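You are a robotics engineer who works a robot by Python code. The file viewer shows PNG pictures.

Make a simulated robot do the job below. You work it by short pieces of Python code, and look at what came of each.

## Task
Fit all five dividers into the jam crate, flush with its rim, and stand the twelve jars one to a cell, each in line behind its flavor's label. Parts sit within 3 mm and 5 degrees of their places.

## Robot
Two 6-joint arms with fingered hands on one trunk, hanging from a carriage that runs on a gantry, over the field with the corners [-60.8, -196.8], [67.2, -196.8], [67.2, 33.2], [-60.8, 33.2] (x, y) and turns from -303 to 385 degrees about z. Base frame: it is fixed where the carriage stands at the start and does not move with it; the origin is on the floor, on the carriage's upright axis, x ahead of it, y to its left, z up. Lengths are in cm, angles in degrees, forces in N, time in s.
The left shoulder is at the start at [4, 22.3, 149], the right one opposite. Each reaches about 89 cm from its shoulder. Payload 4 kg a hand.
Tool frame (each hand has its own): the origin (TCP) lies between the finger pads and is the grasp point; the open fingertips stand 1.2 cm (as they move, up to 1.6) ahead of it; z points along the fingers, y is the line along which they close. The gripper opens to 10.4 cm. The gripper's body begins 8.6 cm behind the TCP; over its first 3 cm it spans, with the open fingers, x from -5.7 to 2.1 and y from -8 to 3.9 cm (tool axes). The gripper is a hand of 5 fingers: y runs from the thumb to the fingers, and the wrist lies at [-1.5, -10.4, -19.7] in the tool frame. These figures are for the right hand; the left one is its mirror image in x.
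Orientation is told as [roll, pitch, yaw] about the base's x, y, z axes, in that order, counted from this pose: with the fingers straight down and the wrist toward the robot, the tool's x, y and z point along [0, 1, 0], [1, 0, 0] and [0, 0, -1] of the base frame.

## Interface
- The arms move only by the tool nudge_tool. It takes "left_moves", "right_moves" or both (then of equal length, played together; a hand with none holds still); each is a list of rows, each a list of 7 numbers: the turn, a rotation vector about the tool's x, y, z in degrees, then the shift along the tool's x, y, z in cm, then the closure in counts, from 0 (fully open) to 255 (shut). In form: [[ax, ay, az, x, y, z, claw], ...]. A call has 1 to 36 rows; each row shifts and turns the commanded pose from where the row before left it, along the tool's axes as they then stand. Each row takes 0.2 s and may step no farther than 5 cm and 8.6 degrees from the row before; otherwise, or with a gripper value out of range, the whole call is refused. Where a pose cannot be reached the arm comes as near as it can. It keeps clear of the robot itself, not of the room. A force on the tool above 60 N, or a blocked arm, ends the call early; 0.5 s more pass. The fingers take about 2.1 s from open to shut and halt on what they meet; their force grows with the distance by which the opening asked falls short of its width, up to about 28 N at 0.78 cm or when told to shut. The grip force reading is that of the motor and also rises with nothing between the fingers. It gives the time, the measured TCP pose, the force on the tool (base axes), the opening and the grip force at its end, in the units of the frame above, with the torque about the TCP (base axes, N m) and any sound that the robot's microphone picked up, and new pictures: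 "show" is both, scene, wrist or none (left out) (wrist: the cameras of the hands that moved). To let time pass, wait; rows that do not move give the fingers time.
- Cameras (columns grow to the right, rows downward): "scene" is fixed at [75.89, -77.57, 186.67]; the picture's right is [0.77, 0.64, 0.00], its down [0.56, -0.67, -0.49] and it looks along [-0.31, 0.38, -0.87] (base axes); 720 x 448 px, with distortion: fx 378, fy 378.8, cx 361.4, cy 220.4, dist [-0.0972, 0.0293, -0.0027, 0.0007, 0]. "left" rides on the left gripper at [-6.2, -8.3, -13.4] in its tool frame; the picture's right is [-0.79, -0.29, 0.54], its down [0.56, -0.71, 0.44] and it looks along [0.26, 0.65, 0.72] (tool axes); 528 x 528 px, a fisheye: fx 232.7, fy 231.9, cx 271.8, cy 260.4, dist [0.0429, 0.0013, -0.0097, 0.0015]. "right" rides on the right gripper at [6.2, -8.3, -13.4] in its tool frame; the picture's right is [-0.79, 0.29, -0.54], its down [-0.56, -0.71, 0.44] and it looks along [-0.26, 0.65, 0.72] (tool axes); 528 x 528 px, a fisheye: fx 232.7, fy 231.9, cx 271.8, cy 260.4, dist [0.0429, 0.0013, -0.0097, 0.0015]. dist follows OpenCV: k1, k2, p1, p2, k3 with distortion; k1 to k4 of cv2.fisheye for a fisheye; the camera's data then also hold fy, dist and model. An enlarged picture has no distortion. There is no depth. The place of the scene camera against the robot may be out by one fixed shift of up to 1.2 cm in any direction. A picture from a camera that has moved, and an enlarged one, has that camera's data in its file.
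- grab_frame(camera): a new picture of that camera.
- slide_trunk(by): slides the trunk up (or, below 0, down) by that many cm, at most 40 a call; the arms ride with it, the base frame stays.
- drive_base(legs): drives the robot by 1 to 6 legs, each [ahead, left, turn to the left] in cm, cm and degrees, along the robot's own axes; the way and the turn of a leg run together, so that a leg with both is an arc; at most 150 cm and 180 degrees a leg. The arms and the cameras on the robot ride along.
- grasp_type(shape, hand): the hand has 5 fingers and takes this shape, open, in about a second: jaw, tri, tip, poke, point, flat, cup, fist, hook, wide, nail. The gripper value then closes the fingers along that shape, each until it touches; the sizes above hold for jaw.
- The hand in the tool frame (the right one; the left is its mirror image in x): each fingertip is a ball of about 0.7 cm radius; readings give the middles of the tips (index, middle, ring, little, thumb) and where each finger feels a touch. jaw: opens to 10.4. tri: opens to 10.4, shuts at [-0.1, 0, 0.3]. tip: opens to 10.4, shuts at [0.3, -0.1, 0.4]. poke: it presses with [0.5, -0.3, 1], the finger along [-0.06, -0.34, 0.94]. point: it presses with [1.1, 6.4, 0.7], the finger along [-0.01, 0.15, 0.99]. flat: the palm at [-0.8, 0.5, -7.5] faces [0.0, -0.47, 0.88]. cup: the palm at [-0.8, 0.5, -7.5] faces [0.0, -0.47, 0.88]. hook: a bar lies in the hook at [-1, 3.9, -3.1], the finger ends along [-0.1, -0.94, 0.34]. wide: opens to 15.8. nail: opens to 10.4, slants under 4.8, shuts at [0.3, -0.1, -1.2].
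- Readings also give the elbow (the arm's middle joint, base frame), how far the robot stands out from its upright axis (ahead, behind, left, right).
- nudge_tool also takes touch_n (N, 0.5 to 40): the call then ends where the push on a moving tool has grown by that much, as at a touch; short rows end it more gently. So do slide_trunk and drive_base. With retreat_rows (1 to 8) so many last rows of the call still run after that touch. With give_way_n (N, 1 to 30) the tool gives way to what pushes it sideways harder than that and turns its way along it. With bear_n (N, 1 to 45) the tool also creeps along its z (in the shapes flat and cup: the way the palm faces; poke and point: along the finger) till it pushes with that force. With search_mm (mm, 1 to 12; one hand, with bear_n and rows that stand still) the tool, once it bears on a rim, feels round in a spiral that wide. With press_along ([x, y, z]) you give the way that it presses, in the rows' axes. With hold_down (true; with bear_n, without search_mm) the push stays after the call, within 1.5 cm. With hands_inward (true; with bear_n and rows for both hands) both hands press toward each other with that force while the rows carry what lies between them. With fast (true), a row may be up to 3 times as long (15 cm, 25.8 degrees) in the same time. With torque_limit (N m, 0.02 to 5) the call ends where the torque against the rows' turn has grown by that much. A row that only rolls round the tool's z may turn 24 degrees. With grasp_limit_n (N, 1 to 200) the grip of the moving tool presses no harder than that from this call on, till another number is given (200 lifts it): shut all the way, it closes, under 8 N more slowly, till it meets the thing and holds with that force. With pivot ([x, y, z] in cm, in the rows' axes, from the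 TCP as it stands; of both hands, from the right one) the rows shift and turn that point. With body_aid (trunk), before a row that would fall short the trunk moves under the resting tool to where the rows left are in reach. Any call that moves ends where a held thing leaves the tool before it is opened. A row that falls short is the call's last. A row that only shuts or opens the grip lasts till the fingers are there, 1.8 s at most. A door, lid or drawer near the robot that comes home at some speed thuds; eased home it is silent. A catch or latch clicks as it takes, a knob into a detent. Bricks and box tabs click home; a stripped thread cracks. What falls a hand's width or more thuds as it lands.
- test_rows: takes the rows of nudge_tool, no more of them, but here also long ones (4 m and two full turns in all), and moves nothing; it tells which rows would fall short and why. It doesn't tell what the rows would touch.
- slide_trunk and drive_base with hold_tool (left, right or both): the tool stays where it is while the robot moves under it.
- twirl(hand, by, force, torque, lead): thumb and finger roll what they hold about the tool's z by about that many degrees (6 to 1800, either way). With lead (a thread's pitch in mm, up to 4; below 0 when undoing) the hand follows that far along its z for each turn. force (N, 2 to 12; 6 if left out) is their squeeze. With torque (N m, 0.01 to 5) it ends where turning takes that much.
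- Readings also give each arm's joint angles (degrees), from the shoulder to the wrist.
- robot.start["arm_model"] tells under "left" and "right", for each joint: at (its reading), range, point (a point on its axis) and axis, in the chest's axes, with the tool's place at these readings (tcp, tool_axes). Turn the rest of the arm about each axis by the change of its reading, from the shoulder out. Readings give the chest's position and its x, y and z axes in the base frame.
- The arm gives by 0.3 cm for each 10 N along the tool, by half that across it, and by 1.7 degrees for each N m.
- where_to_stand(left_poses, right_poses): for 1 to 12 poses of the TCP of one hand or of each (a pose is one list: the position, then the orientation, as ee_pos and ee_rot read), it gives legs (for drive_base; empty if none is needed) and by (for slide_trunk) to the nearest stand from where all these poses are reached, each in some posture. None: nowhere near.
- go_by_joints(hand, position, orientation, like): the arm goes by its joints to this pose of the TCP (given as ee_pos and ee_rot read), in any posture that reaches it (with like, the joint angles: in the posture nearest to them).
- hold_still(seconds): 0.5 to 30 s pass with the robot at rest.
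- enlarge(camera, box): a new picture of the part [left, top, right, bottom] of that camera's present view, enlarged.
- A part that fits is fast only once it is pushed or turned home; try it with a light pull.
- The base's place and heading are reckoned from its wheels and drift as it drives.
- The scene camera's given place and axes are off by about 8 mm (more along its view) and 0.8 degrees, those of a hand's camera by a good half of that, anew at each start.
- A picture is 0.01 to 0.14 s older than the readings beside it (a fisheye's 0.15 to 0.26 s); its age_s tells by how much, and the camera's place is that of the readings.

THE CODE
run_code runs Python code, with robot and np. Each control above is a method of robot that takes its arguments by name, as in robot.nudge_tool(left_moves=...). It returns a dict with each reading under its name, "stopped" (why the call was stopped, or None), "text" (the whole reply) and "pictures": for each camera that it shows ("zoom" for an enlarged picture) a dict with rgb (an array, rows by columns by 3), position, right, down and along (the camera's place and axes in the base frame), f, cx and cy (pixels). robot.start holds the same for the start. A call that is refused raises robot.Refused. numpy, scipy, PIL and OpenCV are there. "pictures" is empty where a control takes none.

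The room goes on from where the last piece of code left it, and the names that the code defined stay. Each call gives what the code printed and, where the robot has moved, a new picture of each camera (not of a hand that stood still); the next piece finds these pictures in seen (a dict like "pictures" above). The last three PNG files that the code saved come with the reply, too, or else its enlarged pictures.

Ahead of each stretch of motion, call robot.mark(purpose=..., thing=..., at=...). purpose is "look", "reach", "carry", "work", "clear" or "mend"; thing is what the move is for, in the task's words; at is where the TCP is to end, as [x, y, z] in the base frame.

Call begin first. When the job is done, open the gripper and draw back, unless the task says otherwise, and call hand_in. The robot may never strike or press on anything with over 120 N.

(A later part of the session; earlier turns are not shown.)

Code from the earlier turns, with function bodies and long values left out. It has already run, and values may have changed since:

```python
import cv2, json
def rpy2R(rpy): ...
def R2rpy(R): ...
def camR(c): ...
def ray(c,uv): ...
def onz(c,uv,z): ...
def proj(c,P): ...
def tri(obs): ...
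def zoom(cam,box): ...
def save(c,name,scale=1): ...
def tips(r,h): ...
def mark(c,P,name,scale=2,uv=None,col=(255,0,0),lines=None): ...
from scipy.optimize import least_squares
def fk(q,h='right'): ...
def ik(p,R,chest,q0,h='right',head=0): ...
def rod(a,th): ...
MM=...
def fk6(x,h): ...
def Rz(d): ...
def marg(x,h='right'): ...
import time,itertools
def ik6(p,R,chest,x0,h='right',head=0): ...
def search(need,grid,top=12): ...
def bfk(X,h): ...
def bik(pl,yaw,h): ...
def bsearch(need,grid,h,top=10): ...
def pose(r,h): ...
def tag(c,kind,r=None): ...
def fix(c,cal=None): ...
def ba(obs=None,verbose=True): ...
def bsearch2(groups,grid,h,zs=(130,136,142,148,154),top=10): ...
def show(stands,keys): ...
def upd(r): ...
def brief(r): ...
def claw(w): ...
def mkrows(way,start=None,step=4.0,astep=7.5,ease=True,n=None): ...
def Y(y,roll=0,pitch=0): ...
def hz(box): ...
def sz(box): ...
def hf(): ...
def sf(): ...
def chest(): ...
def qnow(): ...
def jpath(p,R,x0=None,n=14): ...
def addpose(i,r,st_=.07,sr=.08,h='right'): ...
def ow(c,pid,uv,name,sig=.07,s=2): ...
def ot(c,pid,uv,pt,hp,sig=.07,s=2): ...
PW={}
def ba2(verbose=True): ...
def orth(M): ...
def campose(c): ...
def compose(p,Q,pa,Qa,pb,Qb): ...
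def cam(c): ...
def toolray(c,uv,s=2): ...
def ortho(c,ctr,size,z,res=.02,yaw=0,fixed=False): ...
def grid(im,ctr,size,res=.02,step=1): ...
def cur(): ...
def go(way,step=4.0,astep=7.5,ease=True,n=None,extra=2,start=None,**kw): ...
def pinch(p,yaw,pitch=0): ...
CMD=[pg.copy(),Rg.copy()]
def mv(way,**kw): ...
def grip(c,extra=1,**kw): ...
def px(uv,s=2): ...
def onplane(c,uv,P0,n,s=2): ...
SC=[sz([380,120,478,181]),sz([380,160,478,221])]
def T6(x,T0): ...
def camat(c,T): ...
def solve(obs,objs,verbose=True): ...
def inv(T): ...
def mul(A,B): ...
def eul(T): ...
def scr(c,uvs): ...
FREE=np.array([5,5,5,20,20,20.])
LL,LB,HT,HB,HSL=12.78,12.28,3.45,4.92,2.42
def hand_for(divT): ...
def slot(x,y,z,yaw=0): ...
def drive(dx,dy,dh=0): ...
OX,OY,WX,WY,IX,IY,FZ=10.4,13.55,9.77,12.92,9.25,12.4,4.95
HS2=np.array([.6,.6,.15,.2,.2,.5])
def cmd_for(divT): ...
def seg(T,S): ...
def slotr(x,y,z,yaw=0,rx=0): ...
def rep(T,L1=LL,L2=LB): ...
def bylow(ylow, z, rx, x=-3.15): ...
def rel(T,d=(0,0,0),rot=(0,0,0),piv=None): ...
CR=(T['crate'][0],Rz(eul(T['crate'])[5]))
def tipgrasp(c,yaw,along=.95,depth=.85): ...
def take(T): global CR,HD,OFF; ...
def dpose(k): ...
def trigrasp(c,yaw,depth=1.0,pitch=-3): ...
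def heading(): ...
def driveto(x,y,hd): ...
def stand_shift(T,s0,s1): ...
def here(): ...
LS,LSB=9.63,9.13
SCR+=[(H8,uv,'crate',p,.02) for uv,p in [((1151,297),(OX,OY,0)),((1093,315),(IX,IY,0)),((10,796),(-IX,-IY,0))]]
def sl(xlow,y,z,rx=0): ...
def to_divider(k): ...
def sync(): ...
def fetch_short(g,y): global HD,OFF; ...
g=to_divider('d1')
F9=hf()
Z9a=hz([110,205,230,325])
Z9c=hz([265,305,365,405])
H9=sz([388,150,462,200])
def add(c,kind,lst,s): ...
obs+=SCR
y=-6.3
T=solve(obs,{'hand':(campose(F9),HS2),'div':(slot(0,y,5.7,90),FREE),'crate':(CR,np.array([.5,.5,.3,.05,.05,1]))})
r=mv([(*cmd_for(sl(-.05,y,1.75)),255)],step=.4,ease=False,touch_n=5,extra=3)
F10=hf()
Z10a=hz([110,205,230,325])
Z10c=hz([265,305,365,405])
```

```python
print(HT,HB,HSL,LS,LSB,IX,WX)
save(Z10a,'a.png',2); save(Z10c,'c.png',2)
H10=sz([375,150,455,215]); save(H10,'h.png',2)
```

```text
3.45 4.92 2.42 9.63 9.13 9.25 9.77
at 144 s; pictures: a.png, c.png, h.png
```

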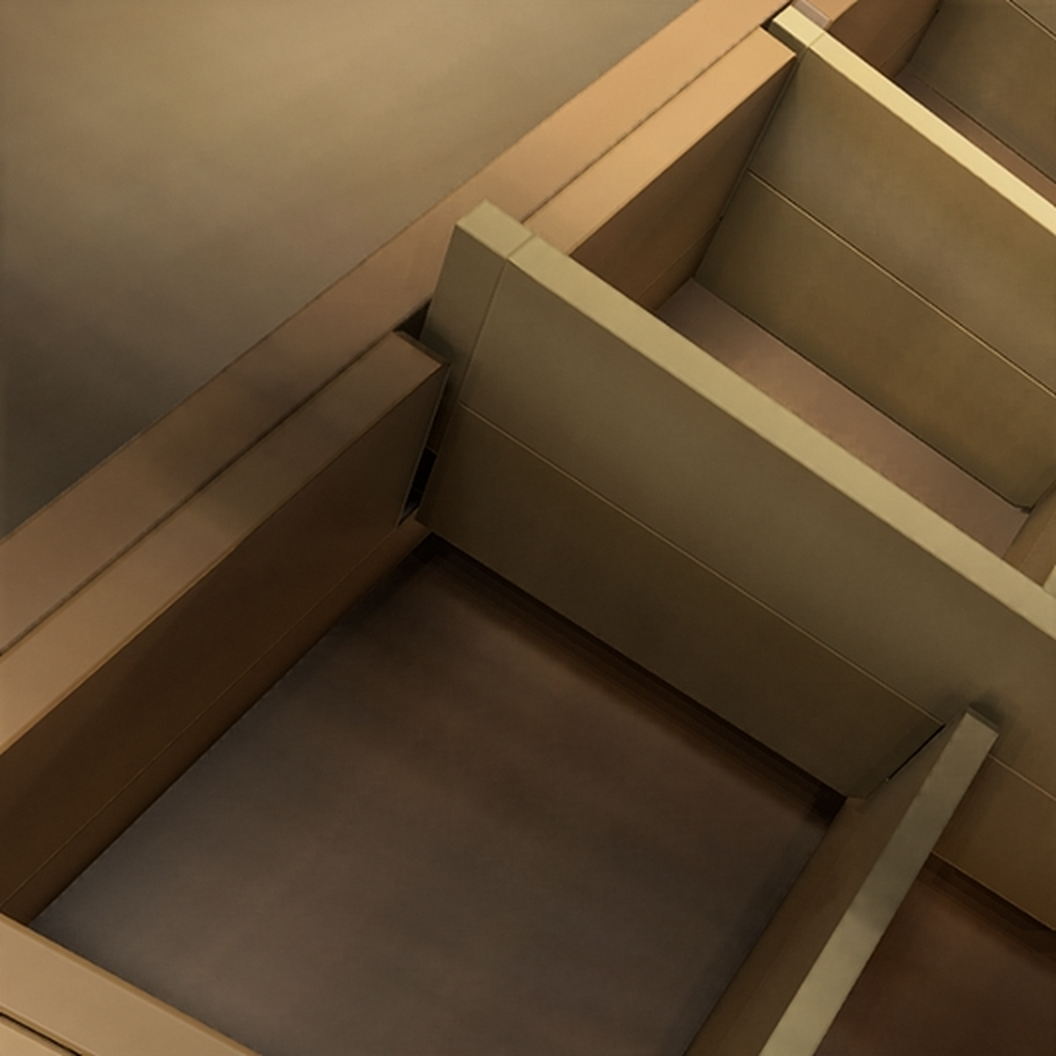

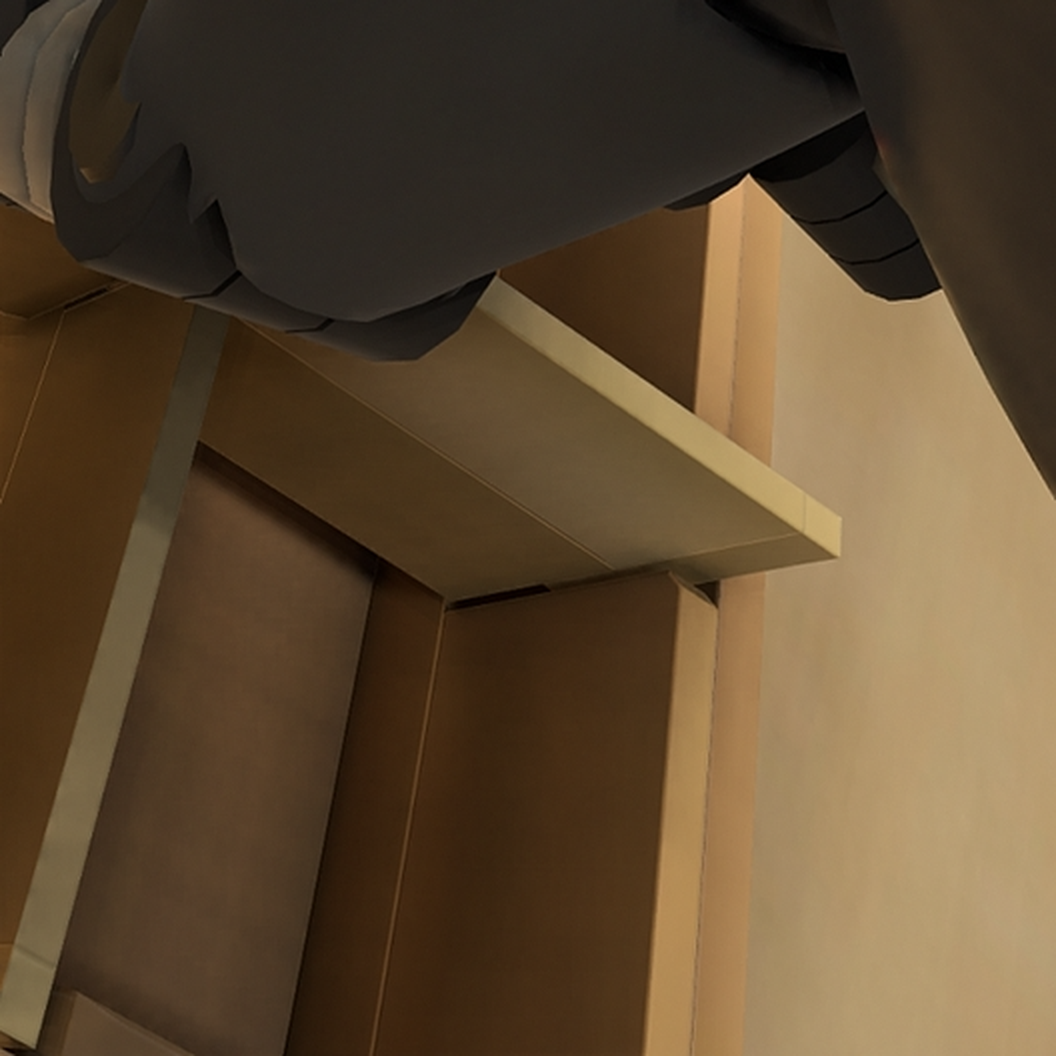

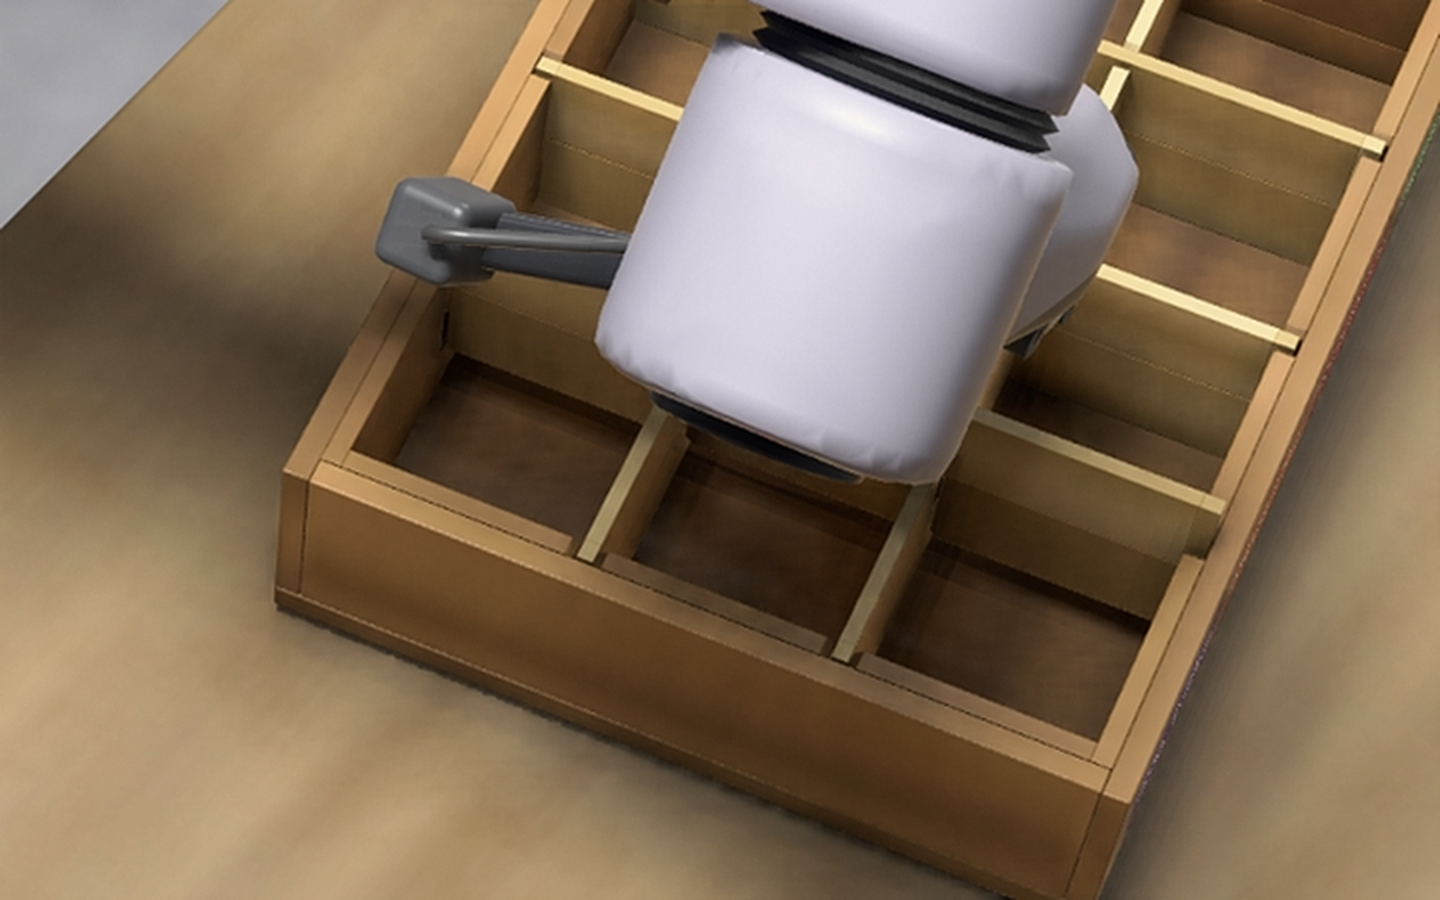

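```python
obs=[]
add(Z10a,'crate',[((393,331),(-WX,-6.74,0)),((443,364),(-IX,-6.57,-.17)),((399,524),(-IX,-6.57,-HT)),((762,27),(-WX,-.44,0)),((797,57),(-IX,-.27,-.17)),((693,278),(-IX,-.2,FZ))],.05)
add(Z10a,'div',[((457,226),(-.2,LS,0)),((487,200),(.2,LS,0)),((509,260),(-.2,LSB,0)),((461,404),(-.2,LSB,-HSL)),((418,520),(-.2,LSB,-HB))],.05)
add(Z10c,'crate',[((445,609),(IX,-6.57,-HT)),((678,587),(IX,-6.74,0)),((718,609),(WX,-6.74,0)),((669,572),(IX,-6.57,-.17))],.05)
add(Z10c,'div',[((840,557),(-.2,-LS,0)),((841,518),(.2,-LS,0)),((612,569),(-.2,-LSB,-HSL)),((444,598),(-.2,-LSB,-HB))],.05)
add(H10,'div',[((1220,513),(-.2,-LS,0)),((1152,619),(-.2,-LSB,-HB))],.015)
add(H10,'crate',[((352,451),(-IX,-IY,0)),((1096,745),(IX,-IY,0))],.015)
obs+=SCR
T=solve(obs,{'hand':(campose(F10),HS2),'div':(slot(0,y,1.75,90),FREE),'crate':(CR,np.array([.5,.5,.3,.05,.05,1]))})
dc=rep(T,LS,LSB)
```

```text
res cm [0.03 0.05 0.01 0.06 0.03 6.36 0.01 0.01 0.01 0.04 0.02 0.07 0.02 0.04 0.03 0.03 0.03 0.03 0.09 0.02 0.14 0.04 0.08 0.04 0.03 0.03 0.02 0.03 0.05
 0.09 0.12 0.03 0.05 0.06 0.04 0.03 0.04 0.02 0.01 0.08]
hand [ 45.13 -12.34  87.26] [  0.6   -3.39 106.05]
div [ 45.27 -12.36  87.87] [  0.63   0.26 103.47]
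crate [43.75 -6.24 86.21] [ 0.04  0.01 13.22]
div in crate [ 0.09 -6.3   1.67  0.62  0.3  90.24] tabs [-9.58 -6.36 -1.68] [ 9.68 -6.28 -1.88] low [-9.1  -6.36 -3.15] [ 9.16 -6.29 -3.35]
at 144 s; pictures: none, as the robot has not moved
```

```python
obs=[o for o in obs if o[1]!=(693,278)]
T=solve(obs,{'hand':(campose(F10),HS2),'div':(slot(0,y,1.75,90),FREE),'crate':(CR,np.array([.5,.5,.3,.05,.05,1]))},verbose=False)
dc=rep(T,LS,LSB)
mid=(dc[0]+dc[1]@[0,0,-HB])[0]; dx=-.05-mid; print(dx, dc[0][2])
r=mv([(*rel(tuple(CMD),(dx,0,0)),255)],n=1,extra=0)
r=mv([(*rel(tuple(CMD),(0,0,-.12-dc[0][2])),255)],step=.3,ease=False,touch_n=6,extra=3); brief(r)
F11=hf(); Z11a=hz([110,205,230,325]); Z11c=hz([265,305,365,405])
```

```text
div in crate [ 0.06 -6.29  1.64  0.41  0.24 90.15] tabs [-9.59 -6.33 -1.74] [ 9.67 -6.28 -1.88] low [-9.1  -6.34 -3.21] [ 9.16 -6.29 -3.34]
-0.07680501929227099 1.643758585251632
t 144.7 stop: None | pos [44.92, -12.51, 87.23] rot [0.1, -3.4, 105.8] F [-0.3, -1.6, 0.0] T [0.0, 0.0, 0.02] w 0.03 gf 16.4 q [6.7, 27.2, 0.0, 69.9, 68.8, -78.5, -93.4] chest [-7.8, -0.07, 149.01] {'right_touch': [[0.58, 0.19, 0.26], [-1.05, 0.08, 0.4], None, None, [0.03, -0.31, 0.26]]}
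t 146.7 stop: None | pos [44.92, -12.45, 85.74] rot [0.2, -3.4, 105.8] F [-0.1, -1.4, 2.5] T [-0.02, -0.03, -0.03] w 0.04 gf 15.3 q [8.5, 25.9, 0.0, 65.0, 68.0, -77.6, -96.6] chest [-7.79, -0.08, 149.01] {'right_touch': [[0.62, 0.23, 0.24], [-0.96, 0.13, 0.29], None, None, [-0.07, -0.25, 0.25]]}
t 146.7 stop: None | pos [44.92, -12.45, 85.74] rot [0.2, -3.4, 105.8] F [-0.1, -1.4, 2.5] T [-0.02, -0.03, -0.03] w 0.04 gf 15.3 q [8.5, 25.9, 0.0, 65.0, 68.0, -77.6, -96.6] chest [-7.79, -0.08, 149.01] {'right_touch': [[0.62, 0.23, 0.24], [-0.96, 0.13, 0.29], None, None, [-0.07, -0.25, 0.25]]}
at 147 s; pictures: scene, right, 307_zoom.png, 308_zoom.png
```

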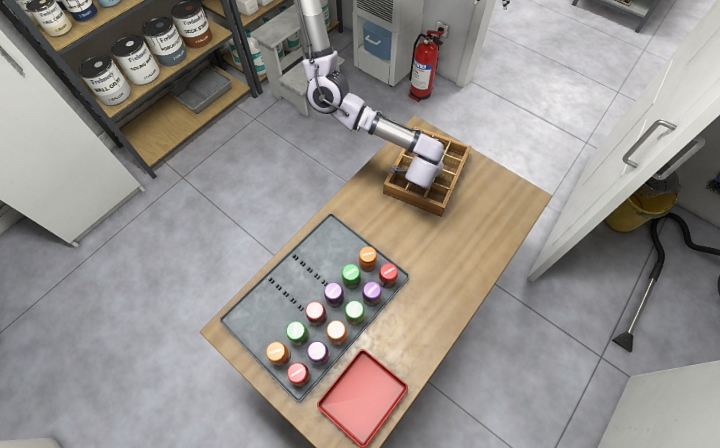

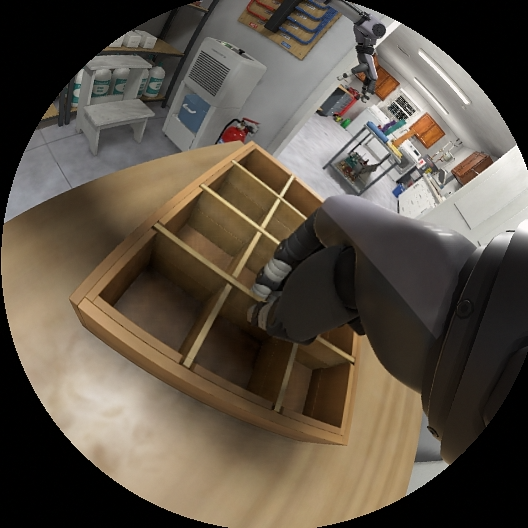

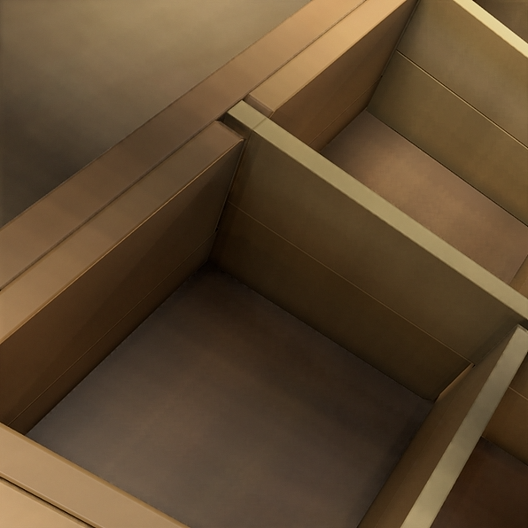

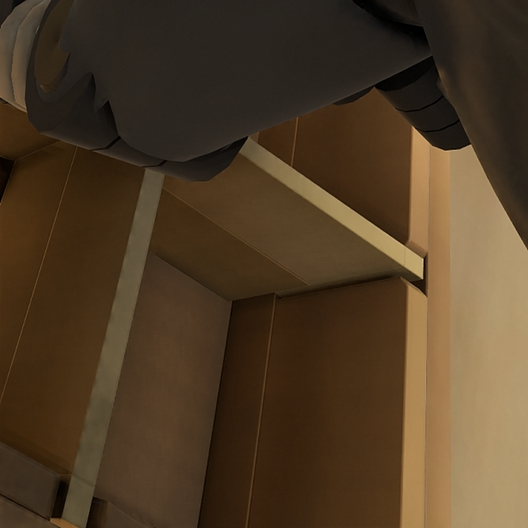

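```python
print(MM['right']['rg'])
import time
t0=time.time()
cells=[(x,yy) for yy in (9.45,-9.45) for x in (-6.3,6.3)]
yc=[58+90*k for k in range(-2,2)]; yt=[45+90*k for k in range(-2,2)]
need=[('c%d'%i,slot(x,yy,2.5,0)[0],yc) for i,(x,yy) in enumerate(cells)]
need+= [('j%d'%i,[*PW['j%d'%i][:2],88.3],yt) for i in (0,1,4,5,7,10,11)]
res=bsearch(need,[np.arange(-20,68,6),np.arange(-70,20,6),np.arange(-180,180,15),[130,140,150]],'right')
print(time.time()-t0)
```

```text
[[ -66.  170.]
 [ -23.  147.]
 [   2.  144.]
 [-164.  164.]
 [-115.  115.]
 [-172.  172.]]
c0 3057; c1 2405; c2 1749; c3 1575; j0 768; j1 623; j4 356; j5 266; j7 143; j10 43; j11 23; 
[ -2. -28.  45. 150.] [11. 10. 18. 28. 39. 44. 38. 35. 28. 23. 11.]
[ -8. -22.  45. 140.] [ 9. 18. 26. 45. 38. 37. 30. 12. 20. 23.  6.]
[ -8. -34.  45. 140.] [11. 10. 17. 28. 30. 27. 40. 38. 22.  6. 17.]
[ -8. -16.  30. 140.] [ 5.  8. 29. 33. 37. 41. 30. 48. 38. 12. 10.]
[ -8. -34.  60. 150.] [20. 25. 32. 32. 45. 43. 27. 26. 19.  5.  8.]
[ -8. -28.  45. 150.] [ 5. 15. 25. 33. 43. 48. 32. 44. 34. 12. 10.]
[-14. -34.  45. 140.] [ 5.  8. 25. 33. 26. 33. 35. 44. 40. 22. 23.]
[ -2. -34.  45. 140.] [ 5.  4.  7. 22. 42. 27. 19. 34. 30. 16. 11.]
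[  4. -28.  45. 150.] [ 5.  4. 18. 22. 40. 41. 29. 32. 19. 11. 18.]
[ -8. -22.  30. 140.] [ 4.  4. 18. 25. 33. 38. 39. 49. 47. 16. 27.]
21.920459985733032
at 147 s; pictures: none, as the robot has not moved
```

```python
def marg(st,p,yaws,h='right'):
    d=Rz(-st[2])@(np.array(p,float)-[st[0],st[1],st[3]]); yw=(np.array(yaws,float)-st[2]+180)%360-180
    return bik(np.tile(d,(len(yaws),1)),yw,h)
cells=[(x,yy) for yy in (9.45,3.15,-3.15,-9.45) for x in (-6.3,0,6.3)]
t0=time.time()
need=[('c%d'%i,slot(x,yy,z,0)[0],[148,58]) for i,(x,yy) in enumerate([cells[0],cells[2],cells[9],cells[11]]) for z in (2.5,12)]
need+= [('j%d'%i,[*PW['j%d'%i][:2],z],[45,-45]) for i in (11,10,0,1,4,5,7) for z in (88.3,98)]
res=bsearch(need,[np.arange(-20,16,3),np.arange(-46,-8,3),np.arange(15,80,7.5),[135,140,145,150,154]],'right',top=15)
print(time.time()-t0)
```

```text
c0 4069; c0 3278; c1 2783; c1 2775; c2 2661; c2 2157; c3 2153; c3 2129; j11 345; j11 18; j10 15; j10 3; j0 3; j0 3; j1 3; j1 3; j4 3; j4 2; j5 2; j5 2; j7 2; j7 2; 
[ -8. -22.  30. 145.] [ 6.  3.  6.  2. 19. 17. 24. 25. 16. 26. 20.  3. 40. 25. 42. 38. 45. 30. 49. 43. 40. 43.]
[ -8. -25.  30. 145.] [-3.  1.  4.  0. 14. 11. 21. 21. 25. 29. 24. 12. 36. 31. 39. 42. 48. 36. 51. 39. 44. 47.]
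10.283926010131836
at 147 s; pictures: none, as the robot has not moved
```

```python
np.set_printoptions(linewidth=200)
def table(st):
    ys=np.arange(-75,181,15)
    print(st); print('      ',' '.join('%4d'%v for v in ys))
    for (x,yy) in cells:
        m=np.minimum(marg(st,slot(x,yy,2.5,0)[0],ys-2)[1],marg(st,slot(x,yy,11,0)[0],ys-2)[1]); print('%4.0f%3.0f'%(x,yy),' '.join('%4d'%v if v>-10 else '   .' for v in m))
    for i in range(12):
        m=np.minimum(marg(st,[*PW['j%d'%i][:2],88.3],ys)[1],marg(st,[*PW['j%d'%i][:2],97],ys)[1]); print('j%-6d'%i,' '.join('%4d'%v if v>-10 else '   .' for v in m))
table((-8,-22,30,145))
print(marg((-8,-22,30,145),slot(-6.3,9.45,2.5,0)[0],[58,148])[0].round())
print(marg((-8,-22,30,145),slot(6.3,9.45,2.5,0)[0],[58,148])[0].round())
print(marg((-8,-22,30,145),[55.2,-81.2,88.3],[-45,0,45])[0].round())
print(marg((-8,-22,30,145),[47.4,-80.8,97],[-45,0,45])[0].round())
```

```text
(-8, -22, 30, 145)
        -75  -60  -45  -30  -15    0   15   30   45   60   75   90  105  120  135  150  165  180
  -6  9    .    .    .    .    .    .    .    .    .    .    .    .    .    1    2    3    .    .
   0  9    .    .    .    .    .    .    .    .    .    .    .    3    5    7    .    .    .    .
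   6  9    .    .    .    .    .    .    .    .    .    2    5    8    .    .    .    .    .    .
  -6  3    .    .    .    .    .    .    .    .    .    .    0    4    7    8    5    0    .    .
   0  3    .    .    .    .    .    .    .    .    .    2    6   10   12   13   12    .    .    .
   6  3    .    .    .    .    .    .    .    1    4    8   11   14   16    .    .    .    .    .
  -6 -3    .    .    .    .    .    .    .    .    .    4    9   14   16    9    2    .    .    .
   0 -3    .    .    .    .    .    .    .    2    6   11   15   18   20   13    7    2    .    .
   6 -3    .    .    2    1    2    3    5    8   12   15   19   21   23    6    .    .    .    .
  -6 -9    .    .    .    .    .    .    0    5   10   17   22   24   17    9    1    .    .    .
   0 -9    4    2    2    1    2    4    7   11   16   21   25   26   19   12    4    .    .    .
   6 -9    .    7    7    7    8   10   12   16   20   24   27   28   23   16    .    .    .    .
j0         9   17   26   35   33   32   30   27   23   26   38   46   33   21    8    .    .    .
j1        16   23   31   39   42   36   31   31   35   44   38   24    .    .    .    .    .    .
j2        12   21   32   35   32   25   15    0   -7   10   31   45   32   22   10    0    .    .
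j3        18   26   35   45   36   29   25   23   28   40   26    .    .    .    .    .    .    .
j4        19   31   32   21    .    .    .    .    .    8   32   31   19    .    .    .    .    .
j5        24   33   44   38   28   21   13   13   26   19    .    .    .    .    .    .    .    .
j6        33   23    .    .    .    .    .    .    .   10   13    .    .    .    .    .    .    .
j7        32   41   40   29   20    8    3   16    .    .    .    .    .    .    .    .    .    .
j8        19    .    .    .    .    .    .    .    3    .    .    .    .    .    .    .    .    .
j9        25   32   30   20    8    0   12    .    .    .    .    .    .    .    .    .    .    .
j10        .    .    .    .    .    .    .    .    .    .    .    .    .    .    .    .    .    .
j11        .   10   16   13    .    .    .    .    .    .    .    .    .    .    .    .    .    .
[[   6.  -23.   79.  -11.  -53.  -29.]
 [  37.  -17.   41.   22.  -91. -108.]]
[[  29.  -17.   50.   -1.  -46.  -23.]
 [  49.  -11.   27.   25.  -86. -110.]]
[[  1.  49.  36.  26. -30.  57.]
 [ 15.  55.  14. 102. -38. -60.]
 [ -9.  62.  41. 119. -53. -85.]]
[[ -66.   83.   74.    8.  -20.  143.]
 [ -66.   86.   70.   79.   20.   38.]
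 [   2.   67.   16.  120.  -71. -100.]]
at 147 s; pictures: none, as the robot has not moved
```

```python
t0=time.time()
G=np.array(list(itertools.product(np.arange(-20,23,4),np.arange(-52,5,4),np.arange(0,91,10),[138,144,150])),float); print(len(G))
def gm(p,yw,G=G,h='right'):
    d=np.array(p)-G[:,[0,1,3]]; c=np.cos(np.radians(G[:,2])); s=np.sin(np.radians(G[:,2]))
    pl=np.c_[c*d[:,0]+s*d[:,1],-s*d[:,0]+c*d[:,1],d[:,2]]
    return bik(pl,(yw-G[:,2]+180)%360-180,h)[1]
MC={}
for k,(x,yy) in enumerate(cells):
    for yw in (58,148):
        MC[k,yw]=gm(slot(x,yy,4,0)[0],yw)
print(time.time()-t0)
```

```text
4950
26.55099368095398
at 147 s; pictures: none, as the robot has not moved
```

```python
t0=time.time()
MJ={}
for i in range(12):
    for yw in (-45,0,45):
        MJ[i,yw]=gm([*PW['j%d'%i][:2],90],yw)
print(time.time()-t0)
FL={0:'peach',1:'cherry',2:'mint',3:'plum',4:'plum',5:'mint',6:'cherry',7:'peach',8:'mint',9:'plum',10:'peach',11:'cherry'}
ROW={'mint':0,'cherry':1,'peach':2,'plum':3}
for i in range(12):
    for k in range(3*ROW[FL[i]],3*ROW[FL[i]]+3):
        out=[]
        for yc in (58,148):
            for yt in (-45,0,45):
                m=np.minimum(MC[k,yc],MJ[i,yt]); b=m.argmax(); out.append((round(m[b]),yc,yt,G[b].astype(int).tolist()))
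        out.sort(reverse=True); print(i,FL[i],cells[k],out[:2])
```

```text
37.487422466278076
0 peach (-6.3, -3.15) [(46, 58, -45, [-20, -12, 40, 144]), (41, 58, 45, [-20, -8, 30, 138])]
0 peach (0, -3.15) [(48, 58, -45, [-20, 0, 30, 138]), (40, 58, 45, [-20, -8, 30, 138])]
0 peach (6.3, -3.15) [(47, 58, -45, [-20, 0, 30, 138]), (39, 58, 45, [-8, 4, 20, 138])]
1 cherry (-6.3, 3.15) [(42, 58, -45, [-20, -16, 50, 144]), (34, 58, 0, [-20, -48, 70, 144])]
1 cherry (0, 3.15) [(43, 58, -45, [-20, -28, 60, 144]), (35, 58, 0, [-16, -48, 70, 144])]
1 cherry (6.3, 3.15) [(46, 58, -45, [-16, -4, 40, 138]), (37, 58, 45, [-8, 0, 30, 138])]
2 mint (-6.3, 9.45) [(34, 58, -45, [-20, 4, 30, 138]), (26, 148, -45, [-12, -24, 50, 150])]
2 mint (0, 9.45) [(34, 58, -45, [-20, -16, 50, 150]), (26, 58, 45, [-16, -12, 40, 144])]
2 mint (6.3, 9.45) [(35, 58, -45, [-20, -8, 40, 144]), (27, 58, 45, [-20, -16, 40, 144])]
3 plum (-6.3, -9.45) [(44, 58, -45, [-20, -28, 50, 144]), (37, 58, 45, [-20, -24, 40, 138])]
3 plum (0, -9.45) [(47, 58, -45, [-20, -20, 40, 138]), (40, 58, 0, [-20, -48, 60, 138])]
3 plum (6.3, -9.45) [(51, 58, -45, [-16, -16, 40, 138]), (38, 58, 45, [-4, -4, 20, 138])]
4 plum (-6.3, -9.45) [(44, 58, -45, [-20, -20, 40, 144]), (34, 58, 45, [-16, -16, 30, 138])]
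4 plum (0, -9.45) [(44, 58, -45, [-20, -20, 40, 144]), (34, 58, 45, [-16, -16, 30, 138])]
4 plum (6.3, -9.45) [(42, 58, -45, [-20, -12, 30, 138]), (38, 58, 45, [-4, -4, 20, 138])]
5 mint (-6.3, 9.45) [(31, 58, -45, [-20, -36, 70, 150]), (26, 148, -45, [-16, -24, 60, 150])]
5 mint (0, 9.45) [(32, 58, -45, [-20, -20, 50, 144]), (26, 148, -45, [-8, -20, 50, 150])]
5 mint (6.3, 9.45) [(32, 58, -45, [-20, -20, 50, 144]), (28, 58, 45, [-20, -28, 50, 138])]
6 cherry (-6.3, 3.15) [(29, 58, -45, [-20, -8, 30, 138]), (25, 148, -45, [-16, -24, 50, 150])]
6 cherry (0, 3.15) [(30, 58, -45, [-20, -28, 50, 150]), (24, 58, 45, [-20, -24, 40, 138])]
6 cherry (6.3, 3.15) [(30, 58, -45, [-20, -20, 40, 144]), (25, 58, 45, [-20, -24, 40, 138])]
7 peach (-6.3, -3.15) [(34, 58, -45, [-20, -28, 50, 144]), (27, 148, -45, [-12, -40, 60, 150])]
7 peach (0, -3.15) [(35, 58, -45, [-20, -44, 60, 144]), (27, 58, 45, [-20, -36, 50, 138])]
7 peach (6.3, -3.15) [(36, 58, -45, [-16, -20, 40, 138]), (27, 58, 45, [-16, -28, 40, 138])]
8 mint (-6.3, 9.45) [(20, 58, -45, [-20, -28, 50, 150]), (18, 148, -45, [-16, -20, 40, 144])]
8 mint (0, 9.45) [(21, 58, -45, [-16, -28, 50, 150]), (15, 148, -45, [-4, -20, 40, 150])]
8 mint (6.3, 9.45) [(22, 58, -45, [-16, -8, 30, 138]), (17, 58, 0, [-20, -16, 30, 138])]
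9 plum (-6.3, -9.45) [(35, 58, -45, [-20, -36, 50, 144]), (24, 148, -45, [-8, -40, 50, 150])]
9 plum (0, -9.45) [(36, 58, -45, [-20, -36, 50, 144]), (25, 58, 0, [-16, -24, 30, 138])]
9 plum (6.3, -9.45) [(35, 58, -45, [-20, -28, 40, 138]), (27, 58, 45, [-16, -36, 40, 138])]
10 peach (-6.3, -3.15) [(24, 58, -45, [-20, -28, 40, 144]), (19, 148, -45, [-8, -32, 40, 150])]
10 peach (0, -3.15) [(24, 58, -45, [-20, -20, 30, 138]), (21, 58, 0, [-16, -20, 30, 138])]
10 peach (6.3, -3.15) [(25, 58, -45, [-20, -20, 30, 138]), (22, 58, 0, [-20, -24, 30, 138])]
11 cherry (-6.3, 3.15) [(22, 58, -45, [-16, -44, 60, 150]), (19, 148, -45, [-16, -32, 50, 144])]
11 cherry (0, 3.15) [(24, 58, -45, [-20, -36, 50, 144]), (17, 148, -45, [-8, -28, 40, 144])]
11 cherry (6.3, 3.15) [(24, 58, -45, [-16, -24, 40, 138]), (17, 148, -45, [-4, -16, 30, 144])]
at 147 s; pictures: none, as the robot has not moved
```

```python
t0=time.time()
need=[('j%d'%i,[*PW['j%d'%i][:2],z],[-45,45]) for i in (11,10) for z in (88.3,97)]
need+=[('c%d'%i,slot(x,yy,z,0)[0],[58]) for i,(x,yy) in enumerate([cells[0],cells[2],cells[9],cells[11]]) for z in (2.5,11.5)]
need+= [('j%d'%i,[*PW['j%d'%i][:2],z],[-45,45]) for i in (0,1,4,5,7,8) for z in (88.3,97)]
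res=bsearch(need,[np.arange(-38,-11,3),np.arange(-46,0,3),np.arange(20,71,5),[132,136,140,144,148]],'right',top=15)
print(time.time()-t0)
```

```text
j11 965; j11 522; j10 499; j10 307; c0 26; c0 16; c1 0; 
3.417567014694214
at 147 s; pictures: none, as the robot has not moved
```

```python
t0=time.time()
G2=np.array(list(itertools.product(np.arange(-32,-11,3),np.arange(-46,5,3),np.arange(25,71,5),[140,145])),float); print(len(G2))
MC={k:np.minimum(gm(slot(x,yy,2.5,0)[0],58,G2),gm(slot(x,yy,11.5,0)[0],58,G2)) for k,(x,yy) in enumerate(cells)}
print(time.time()-t0)
```

```text
2380
12.383194923400879
at 147 s; pictures: none, as the robot has not moved
```

```python
t0=time.time()
MJ={(i,yw):np.minimum(gm([*PW['j%d'%i][:2],88.3],yw,G2),gm([*PW['j%d'%i][:2],97],yw,G2)) for i in range(12) for yw in (-45,45)}
print(time.time()-t0)
for i in range(12):
    for k in range(3*ROW[FL[i]],3*ROW[FL[i]]+3):
        out=[]
        for yt in (-45,45):
            m=np.minimum(MC[k],MJ[i,yt]); b=m.argmax(); out.append((round(m[b]),yt,G2[b].astype(int).tolist()))
        print(i,FL[i],cells[k],out)
```

```text
25.307265758514404
0 peach (-6.3, -3.15) [(42, -45, [-32, -31, 60, 140]), (34, 45, [-32, -34, 50, 140])]
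0 peach (0, -3.15) [(44, -45, [-26, -16, 45, 140]), (35, 45, [-20, -10, 30, 140])]
0 peach (6.3, -3.15) [(43, -45, [-17, -7, 35, 145]), (36, 45, [-20, -10, 30, 140])]
1 cherry (-6.3, 3.15) [(38, -45, [-23, -22, 50, 140]), (28, 45, [-26, -37, 55, 140])]
1 cherry (0, 3.15) [(41, -45, [-23, -25, 55, 140]), (29, 45, [-20, -19, 40, 140])]
1 cherry (6.3, 3.15) [(42, -45, [-20, -13, 45, 140]), (29, 45, [-20, -19, 40, 140])]
2 mint (-6.3, 9.45) [(34, -45, [-29, -16, 45, 140]), (24, 45, [-29, -25, 45, 140])]
2 mint (0, 9.45) [(35, -45, [-26, -10, 40, 140]), (24, 45, [-26, -22, 40, 140])]
2 mint (6.3, 9.45) [(33, -45, [-23, -4, 35, 140]), (25, 45, [-20, -13, 35, 140])]
3 plum (-6.3, -9.45) [(40, -45, [-20, -34, 55, 145]), (33, 45, [-20, -28, 40, 140])]
3 plum (0, -9.45) [(43, -45, [-20, -22, 45, 140]), (34, 45, [-20, -28, 40, 140])]
3 plum (6.3, -9.45) [(44, -45, [-20, -22, 45, 140]), (34, 45, [-20, -28, 40, 140])]
4 plum (-6.3, -9.45) [(41, -45, [-26, -22, 40, 140]), (31, 45, [-23, -25, 35, 140])]
4 plum (0, -9.45) [(41, -45, [-26, -22, 40, 140]), (31, 45, [-23, -25, 35, 140])]
4 plum (6.3, -9.45) [(39, -45, [-20, -10, 30, 140]), (31, 45, [-14, -13, 25, 140])]
5 mint (-6.3, 9.45) [(27, -45, [-26, -34, 55, 140]), (18, 45, [-23, -34, 50, 140])]
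5 mint (0, 9.45) [(27, -45, [-23, -28, 50, 140]), (18, 45, [-23, -34, 50, 140])]
5 mint (6.3, 9.45) [(28, -45, [-17, -19, 45, 145]), (18, 45, [-17, -25, 40, 140])]
6 cherry (-6.3, 3.15) [(29, -45, [-29, -28, 45, 140]), (18, 45, [-29, -37, 45, 140])]
6 cherry (0, 3.15) [(30, -45, [-26, -22, 40, 140]), (18, 45, [-20, -31, 40, 145])]
6 cherry (6.3, 3.15) [(27, -45, [-14, -4, 25, 140]), (16, 45, [-17, -22, 30, 140])]
7 peach (-6.3, -3.15) [(32, -45, [-26, -43, 55, 140]), (20, 45, [-20, -37, 45, 140])]
7 peach (0, -3.15) [(32, -45, [-23, -37, 50, 140]), (22, 45, [-20, -37, 45, 140])]
7 peach (6.3, -3.15) [(30, -45, [-14, -22, 40, 145]), (23, 45, [-17, -34, 40, 140])]
8 mint (-6.3, 9.45) [(19, -45, [-29, -28, 45, 140]), (8, 45, [-23, -34, 40, 140])]
8 mint (0, 9.45) [(18, -45, [-23, -19, 35, 140]), (4, 45, [-14, -28, 35, 145])]
8 mint (6.3, 9.45) [(17, -45, [-17, -16, 35, 145]), (5, 45, [-14, -25, 30, 140])]
9 plum (-6.3, -9.45) [(29, -45, [-23, -46, 55, 145]), (22, 45, [-20, -43, 45, 140])]
9 plum (0, -9.45) [(30, -45, [-20, -43, 50, 145]), (23, 45, [-20, -43, 45, 140])]
9 plum (6.3, -9.45) [(29, -45, [-14, -31, 40, 145]), (21, 45, [-14, -34, 35, 140])]
10 peach (-6.3, -3.15) [(23, -45, [-26, -37, 45, 145]), (12, 45, [-23, -40, 40, 140])]
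10 peach (0, -3.15) [(24, -45, [-23, -28, 35, 140]), (14, 45, [-20, -37, 35, 140])]
10 peach (6.3, -3.15) [(21, -45, [-14, -16, 25, 140]), (10, 45, [-14, -31, 30, 140])]
11 cherry (-6.3, 3.15) [(15, -45, [-20, -43, 50, 145]), (2, 45, [-17, -43, 40, 140])]
11 cherry (0, 3.15) [(18, -45, [-17, -34, 45, 145]), (1, 45, [-14, -40, 35, 140])]
11 cherry (6.3, 3.15) [(16, -45, [-14, -25, 35, 140]), (-11, 45, [-14, -37, 40, 140])]
at 147 s; pictures: none, as the robot has not moved
```

```python
JM=np.array([MJ[i,-45] for i in range(12)]); CM=np.array([MC[k] for k in range(12)])
JR={f:[i for i in range(12) if FL[i]==f] for f in ROW}
def score(idx):
    worst=99; plan={}
    for f in ROW:
        best=(-99,None)
        for perm in itertools.permutations(range(3)):
            ms=[];pl={}
            for i,c in zip(JR[f],perm):
                k=3*ROW[f]+c; m=np.minimum(JM[i,idx],CM[k,idx]); ms.append(m.max()); pl[i]=(k,int(m.argmax()),round(m.max()))
            v=min(ms)+.01*sum(ms)
            if v>best[0]: best=(v,pl,min(ms))
        worst=min(worst,best[2]); plan.update(best[1])
    return worst,plan
s1=np.minimum(JM.min(0),CM.min(0)); 
for b in np.argsort(-s1)[:5]: print(G2[b],s1[b].round(),JM[:,b].round(),CM[:,b].round())
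PM=np.minimum(JM[:,None,:],CM[None,:,:])
cover=np.array([np.max(PM[i,3*ROW[FL[i]]:3*ROW[FL[i]]+3],0) for i in range(12)])
cand=np.where((cover>10).sum(0)>=6)[0]; print(len(cand))
perms=list(itertools.permutations(range(3))); res=[]
for a in cand:
    w=np.full(len(cand),99.)
    for f in ROW:
        bb=np.max([np.min([np.maximum(PM[i,3*ROW[f]+c,a],PM[i,3*ROW[f]+c,cand]) for i,c in zip(JR[f],p)],0) for p in perms],0); w=np.minimum(w,bb)
    b=cand[w.argmax()]; res.append((w.max(),a,b))
res.sort(reverse=True)
for w,a,b in res[:12]: print(round(w),G2[a],G2[b],score([a,b])[1])
```

```text
[-17. -28.  35. 145.] -14.0 [ 28.  28.  31.  31.  39.  30.  40.  25.  25.  12.  16. -13.] [  1.   7. -14.   7.  12. -11.  15.  19.  12.  24.  27.  24.]
[-17. -22.  30. 140.] -14.0 [ 24.  32.  29.  36.  39.  35.  36.  27. -12.  10. -11. -14.] [-12.   5.   9.   6.  11.  16.  15.  20.  22.  26.  28.  29.]
[-17. -25.  30. 140.] -15.0 [ 23.  31.  26.  34.  34.  37.  44.  32. -10.  21. -12. -11.] [-15.   3. -11.   3.   9.  13.  11.  16.  19.  22.  25.  26.]
[-20. -28.  35. 140.] -15.0 [ 23.  30.  26.  34.  34.  33.  38.  28. -13.  17. -15. -13.] [  3.   9. -14.   9.  14. -11.  17.  21.  16.  26.  29.  26.]
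[-14. -22.  30. 145.] -15.0 [ 30.  35.  34.  36.  43.  32.  38.  24.  28.   3.  22. -15.] [-14.   3.   0.   4.   9.  14.  13.  17.  21.  24.  26.  28.]
191
7 [-14. -19.  30. 145.] [-17. -34.  45. 145.] {2: (0, 1, 7), 5: (1, 1, 9), 8: (2, 0, 10), 1: (3, 1, 13), 6: (5, 0, 16), 11: (4, 1, 18), 0: (8, 0, 24), 7: (7, 1, 25), 10: (6, 0, 14), 3: (10, 1, 31), 4: (11, 0, 31), 9: (9, 1, 26)}
7 [-17. -34.  45. 145.] [-14. -19.  30. 145.] {2: (0, 0, 7), 5: (1, 0, 9), 8: (2, 1, 10), 1: (3, 0, 13), 6: (5, 1, 16), 11: (4, 0, 18), 0: (8, 1, 24), 7: (7, 0, 25), 10: (6, 1, 14), 3: (10, 0, 31), 4: (11, 1, 31), 9: (9, 0, 26)}
7 [-17. -19.  25. 140.] [-17. -34.  45. 145.] {2: (0, 1, 7), 5: (1, 1, 9), 8: (2, 0, 7), 1: (3, 1, 13), 6: (5, 0, 13), 11: (4, 1, 18), 0: (6, 1, 20), 7: (7, 1, 25), 10: (8, 0, 18), 3: (10, 1, 31), 4: (11, 1, 29), 9: (9, 1, 26)}
7 [-14. -16.  25. 140.] [-17. -34.  45. 145.] {2: (0, 1, 7), 5: (1, 1, 9), 8: (2, 0, 7), 1: (3, 1, 13), 6: (5, 0, 13), 11: (4, 1, 18), 0: (6, 1, 20), 7: (7, 1, 25), 10: (8, 0, 21), 3: (10, 1, 31), 4: (11, 1, 29), 9: (9, 1, 26)}
6 [-20. -31.  40. 140.] [-17. -19.  25. 140.] {2: (0, 0, 6), 5: (1, 0, 12), 8: (2, 1, 7), 1: (4, 0, 17), 6: (5, 1, 13), 11: (3, 0, 9), 0: (6, 0, 20), 7: (7, 0, 24), 10: (8, 1, 18), 3: (10, 0, 31), 4: (11, 0, 30), 9: (9, 0, 29)}
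5 [-17. -31.  45. 145.] [-17. -19.  25. 140.] {2: (0, 0, 9), 5: (1, 0, 15), 8: (2, 1, 7), 1: (4, 0, 21), 6: (5, 1, 13), 11: (3, 0, 5), 0: (6, 0, 23), 7: (7, 0, 27), 10: (8, 1, 18), 3: (11, 0, 36), 4: (10, 1, 26), 9: (9, 0, 22)}
5 [-14. -25.  30. 140.] [-23. -25.  35. 140.] {2: (0, 1, 8), 5: (2, 0, 5), 8: (1, 1, 13), 1: (3, 1, 15), 6: (4, 1, 20), 11: (5, 0, 11), 0: (7, 1, 26), 7: (8, 0, 17), 10: (6, 1, 17), 3: (10, 0, 22), 4: (9, 1, 32), 9: (11, 0, 25)}
5 [-20. -25.  40. 145.] [-14. -25.  30. 140.] {2: (1, 0, 17), 5: (2, 1, 5), 8: (0, 0, 10), 1: (3, 0, 19), 6: (4, 0, 23), 11: (5, 1, 11), 0: (7, 0, 30), 7: (8, 1, 17), 10: (6, 0, 12), 3: (9, 0, 25), 4: (10, 0, 37), 9: (11, 1, 25)}
5 [-20. -25.  35. 145.] [-14. -25.  30. 140.] {2: (0, 0, 6), 5: (2, 1, 5), 8: (1, 0, 12), 1: (3, 0, 13), 6: (4, 0, 18), 11: (5, 1, 11), 0: (7, 0, 24), 7: (8, 1, 17), 10: (6, 0, 9), 3: (10, 1, 22), 4: (9, 0, 30), 9: (11, 1, 25)}
5 [-20. -28.  40. 145.] [-14. -25.  30. 140.] {2: (1, 0, 12), 5: (2, 1, 5), 8: (0, 0, 9), 1: (3, 0, 16), 6: (4, 0, 20), 11: (5, 1, 11), 0: (7, 0, 27), 7: (8, 1, 17), 10: (6, 0, 11), 3: (9, 0, 25), 4: (10, 0, 34), 9: (11, 1, 25)}
5 [-23. -25.  35. 140.] [-14. -25.  30. 140.] {2: (0, 0, 8), 5: (2, 1, 5), 8: (1, 0, 13), 1: (3, 0, 15), 6: (4, 0, 20), 11: (5, 1, 11), 0: (7, 0, 26), 7: (8, 1, 17), 10: (6, 0, 17), 3: (10, 1, 22), 4: (9, 0, 32), 9: (11, 1, 25)}
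5 [-17. -37.  45. 145.] [-14. -19.  30. 145.] {2: (0, 0, 6), 5: (1, 1, 5), 8: (2, 1, 10), 1: (3, 0, 11), 6: (5, 1, 16), 11: (4, 0, 16), 0: (8, 1, 24), 7: (7, 0, 22), 10: (6, 1, 14), 3: (9, 1, 28), 4: (11, 1, 31), 9: (10, 0, 28)}
at 147 s; pictures: none, as the robot has not moved
```

```python
from PIL import Image
SJ={}
ims=[]
for i in range(12):
    p=np.array([*PW['j%d'%i][:2],88.5]); uv=proj(cam(sf()) if i==0 else SC,p[None])[0] if False else None
SC=sf()
for i in range(12):
    p=np.array([*PW['j%d'%i][:2],88.5]); u,v=proj(cam(SC),p[None])[0]
    c=sz([int(u-40),int(v-25),int(u+40),int(v+25)]); SJ[i]=c
    im=ortho(c,p[:2],(7,7),88.5,res=.02).copy(); cv2.circle(im,(175,175),int(2.375/.02),(255,255,255),1); cv2.putText(im,str(i),(5,25),0,.8,(255,255,0),2); ims.append(im)
Image.fromarray(np.vstack([np.hstack(ims[k:k+4]) for k in (0,4,8)])).save('a.png')
```

```text
at 147 s; pictures: a.png
```

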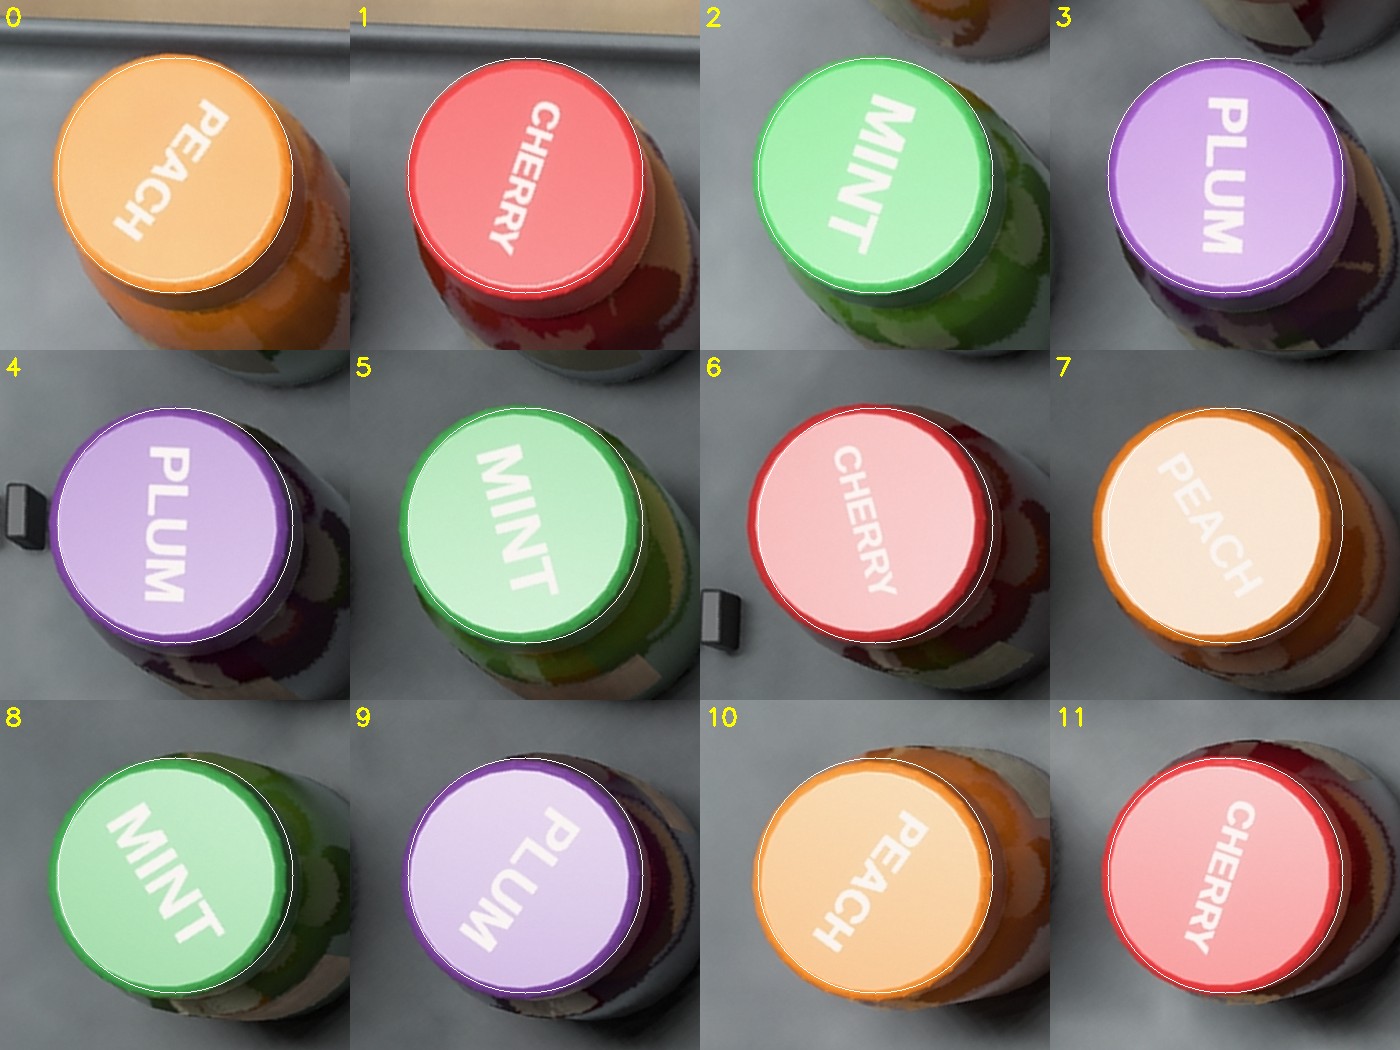

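```python
from scipy.ndimage import map_coordinates, gaussian_filter1d
def lidfit(c,ctr,z,R=2.15,win=.45,fixed=False,it=2,show=None):
    cc=c if fixed else cam(c); ctr=np.array(ctr[:2],float); img=c['rgb'].astype(float).min(2)
    an=np.radians(np.arange(0,360,4)); U=np.c_[np.cos(an),np.sin(an)]
    for k in range(it):
        rs=np.arange(R-win,R+win,.01); P=ctr+U[:,None,:]*rs[None,:,None]; P=np.concatenate([P,np.full(P.shape[:2]+(1,),z)],2)
        uv=proj(cc,P.reshape(-1,3)); v=map_coordinates(img,[uv[:,1],uv[:,0]],order=1,mode='nearest').reshape(len(an),-1)
        g=-gaussian_filter1d(v,3,axis=1,order=1); j=g.argmax(1); E=ctr+U*rs[j][:,None]; w=g.max(1)
        best=(0,None); rng=np.random.default_rng(0)
        for _ in range(300):
            q=E[rng.choice(len(E),3,replace=False)]; A=2*(q[1:]-q[0]); 
            if abs(np.linalg.det(A))<1: continue
            m=np.linalg.solve(A,(q[1:]**2).sum(1)-(q[0]**2).sum()); r_=np.linalg.norm(q[0]-m)
            if abs(r_-R)>.13: continue
            inl=abs(np.linalg.norm(E-m,axis=1)-r_)<.03
            if inl.sum()>best[0]: best=(inl.sum(),inl,m,r_)
        if best[1] is None: return None
        s=least_squares(lambda x:np.linalg.norm(E[best[1]]-x[:2],axis=1)-x[2],[*best[2],best[3]]); ctr=s.x[:2]; win=.2
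    return ctr,s.x[2],best[0]
JP={}
for i in range(12):
    o=lidfit(SJ[i],PW['j%d'%i],88.5); JP[i]=o[0]; print(i,o[0].round(2),round(o[1],3),o[2])
```

```text
0 [ 48.67 -44.91] 2.207 90
1 [ 56.46 -45.24] 2.196 90
2 [ 48.39 -52.13] 2.192 90
3 [ 56.21 -52.43] 2.192 90
4 [ 48.13 -59.32] 2.186 90
5 [ 55.93 -59.62] 2.185 90
6 [ 47.85 -66.51] 2.183 90
7 [ 55.65 -66.82] 2.182 90
8 [ 47.57 -73.71] 2.183 90
9 [ 55.38 -74.  ] 2.182 90
10 [ 47.31 -80.89] 2.192 90
11 [ 55.1 -81.2] 2.188 90
at 147 s; pictures: none, as the robot has not moved
```

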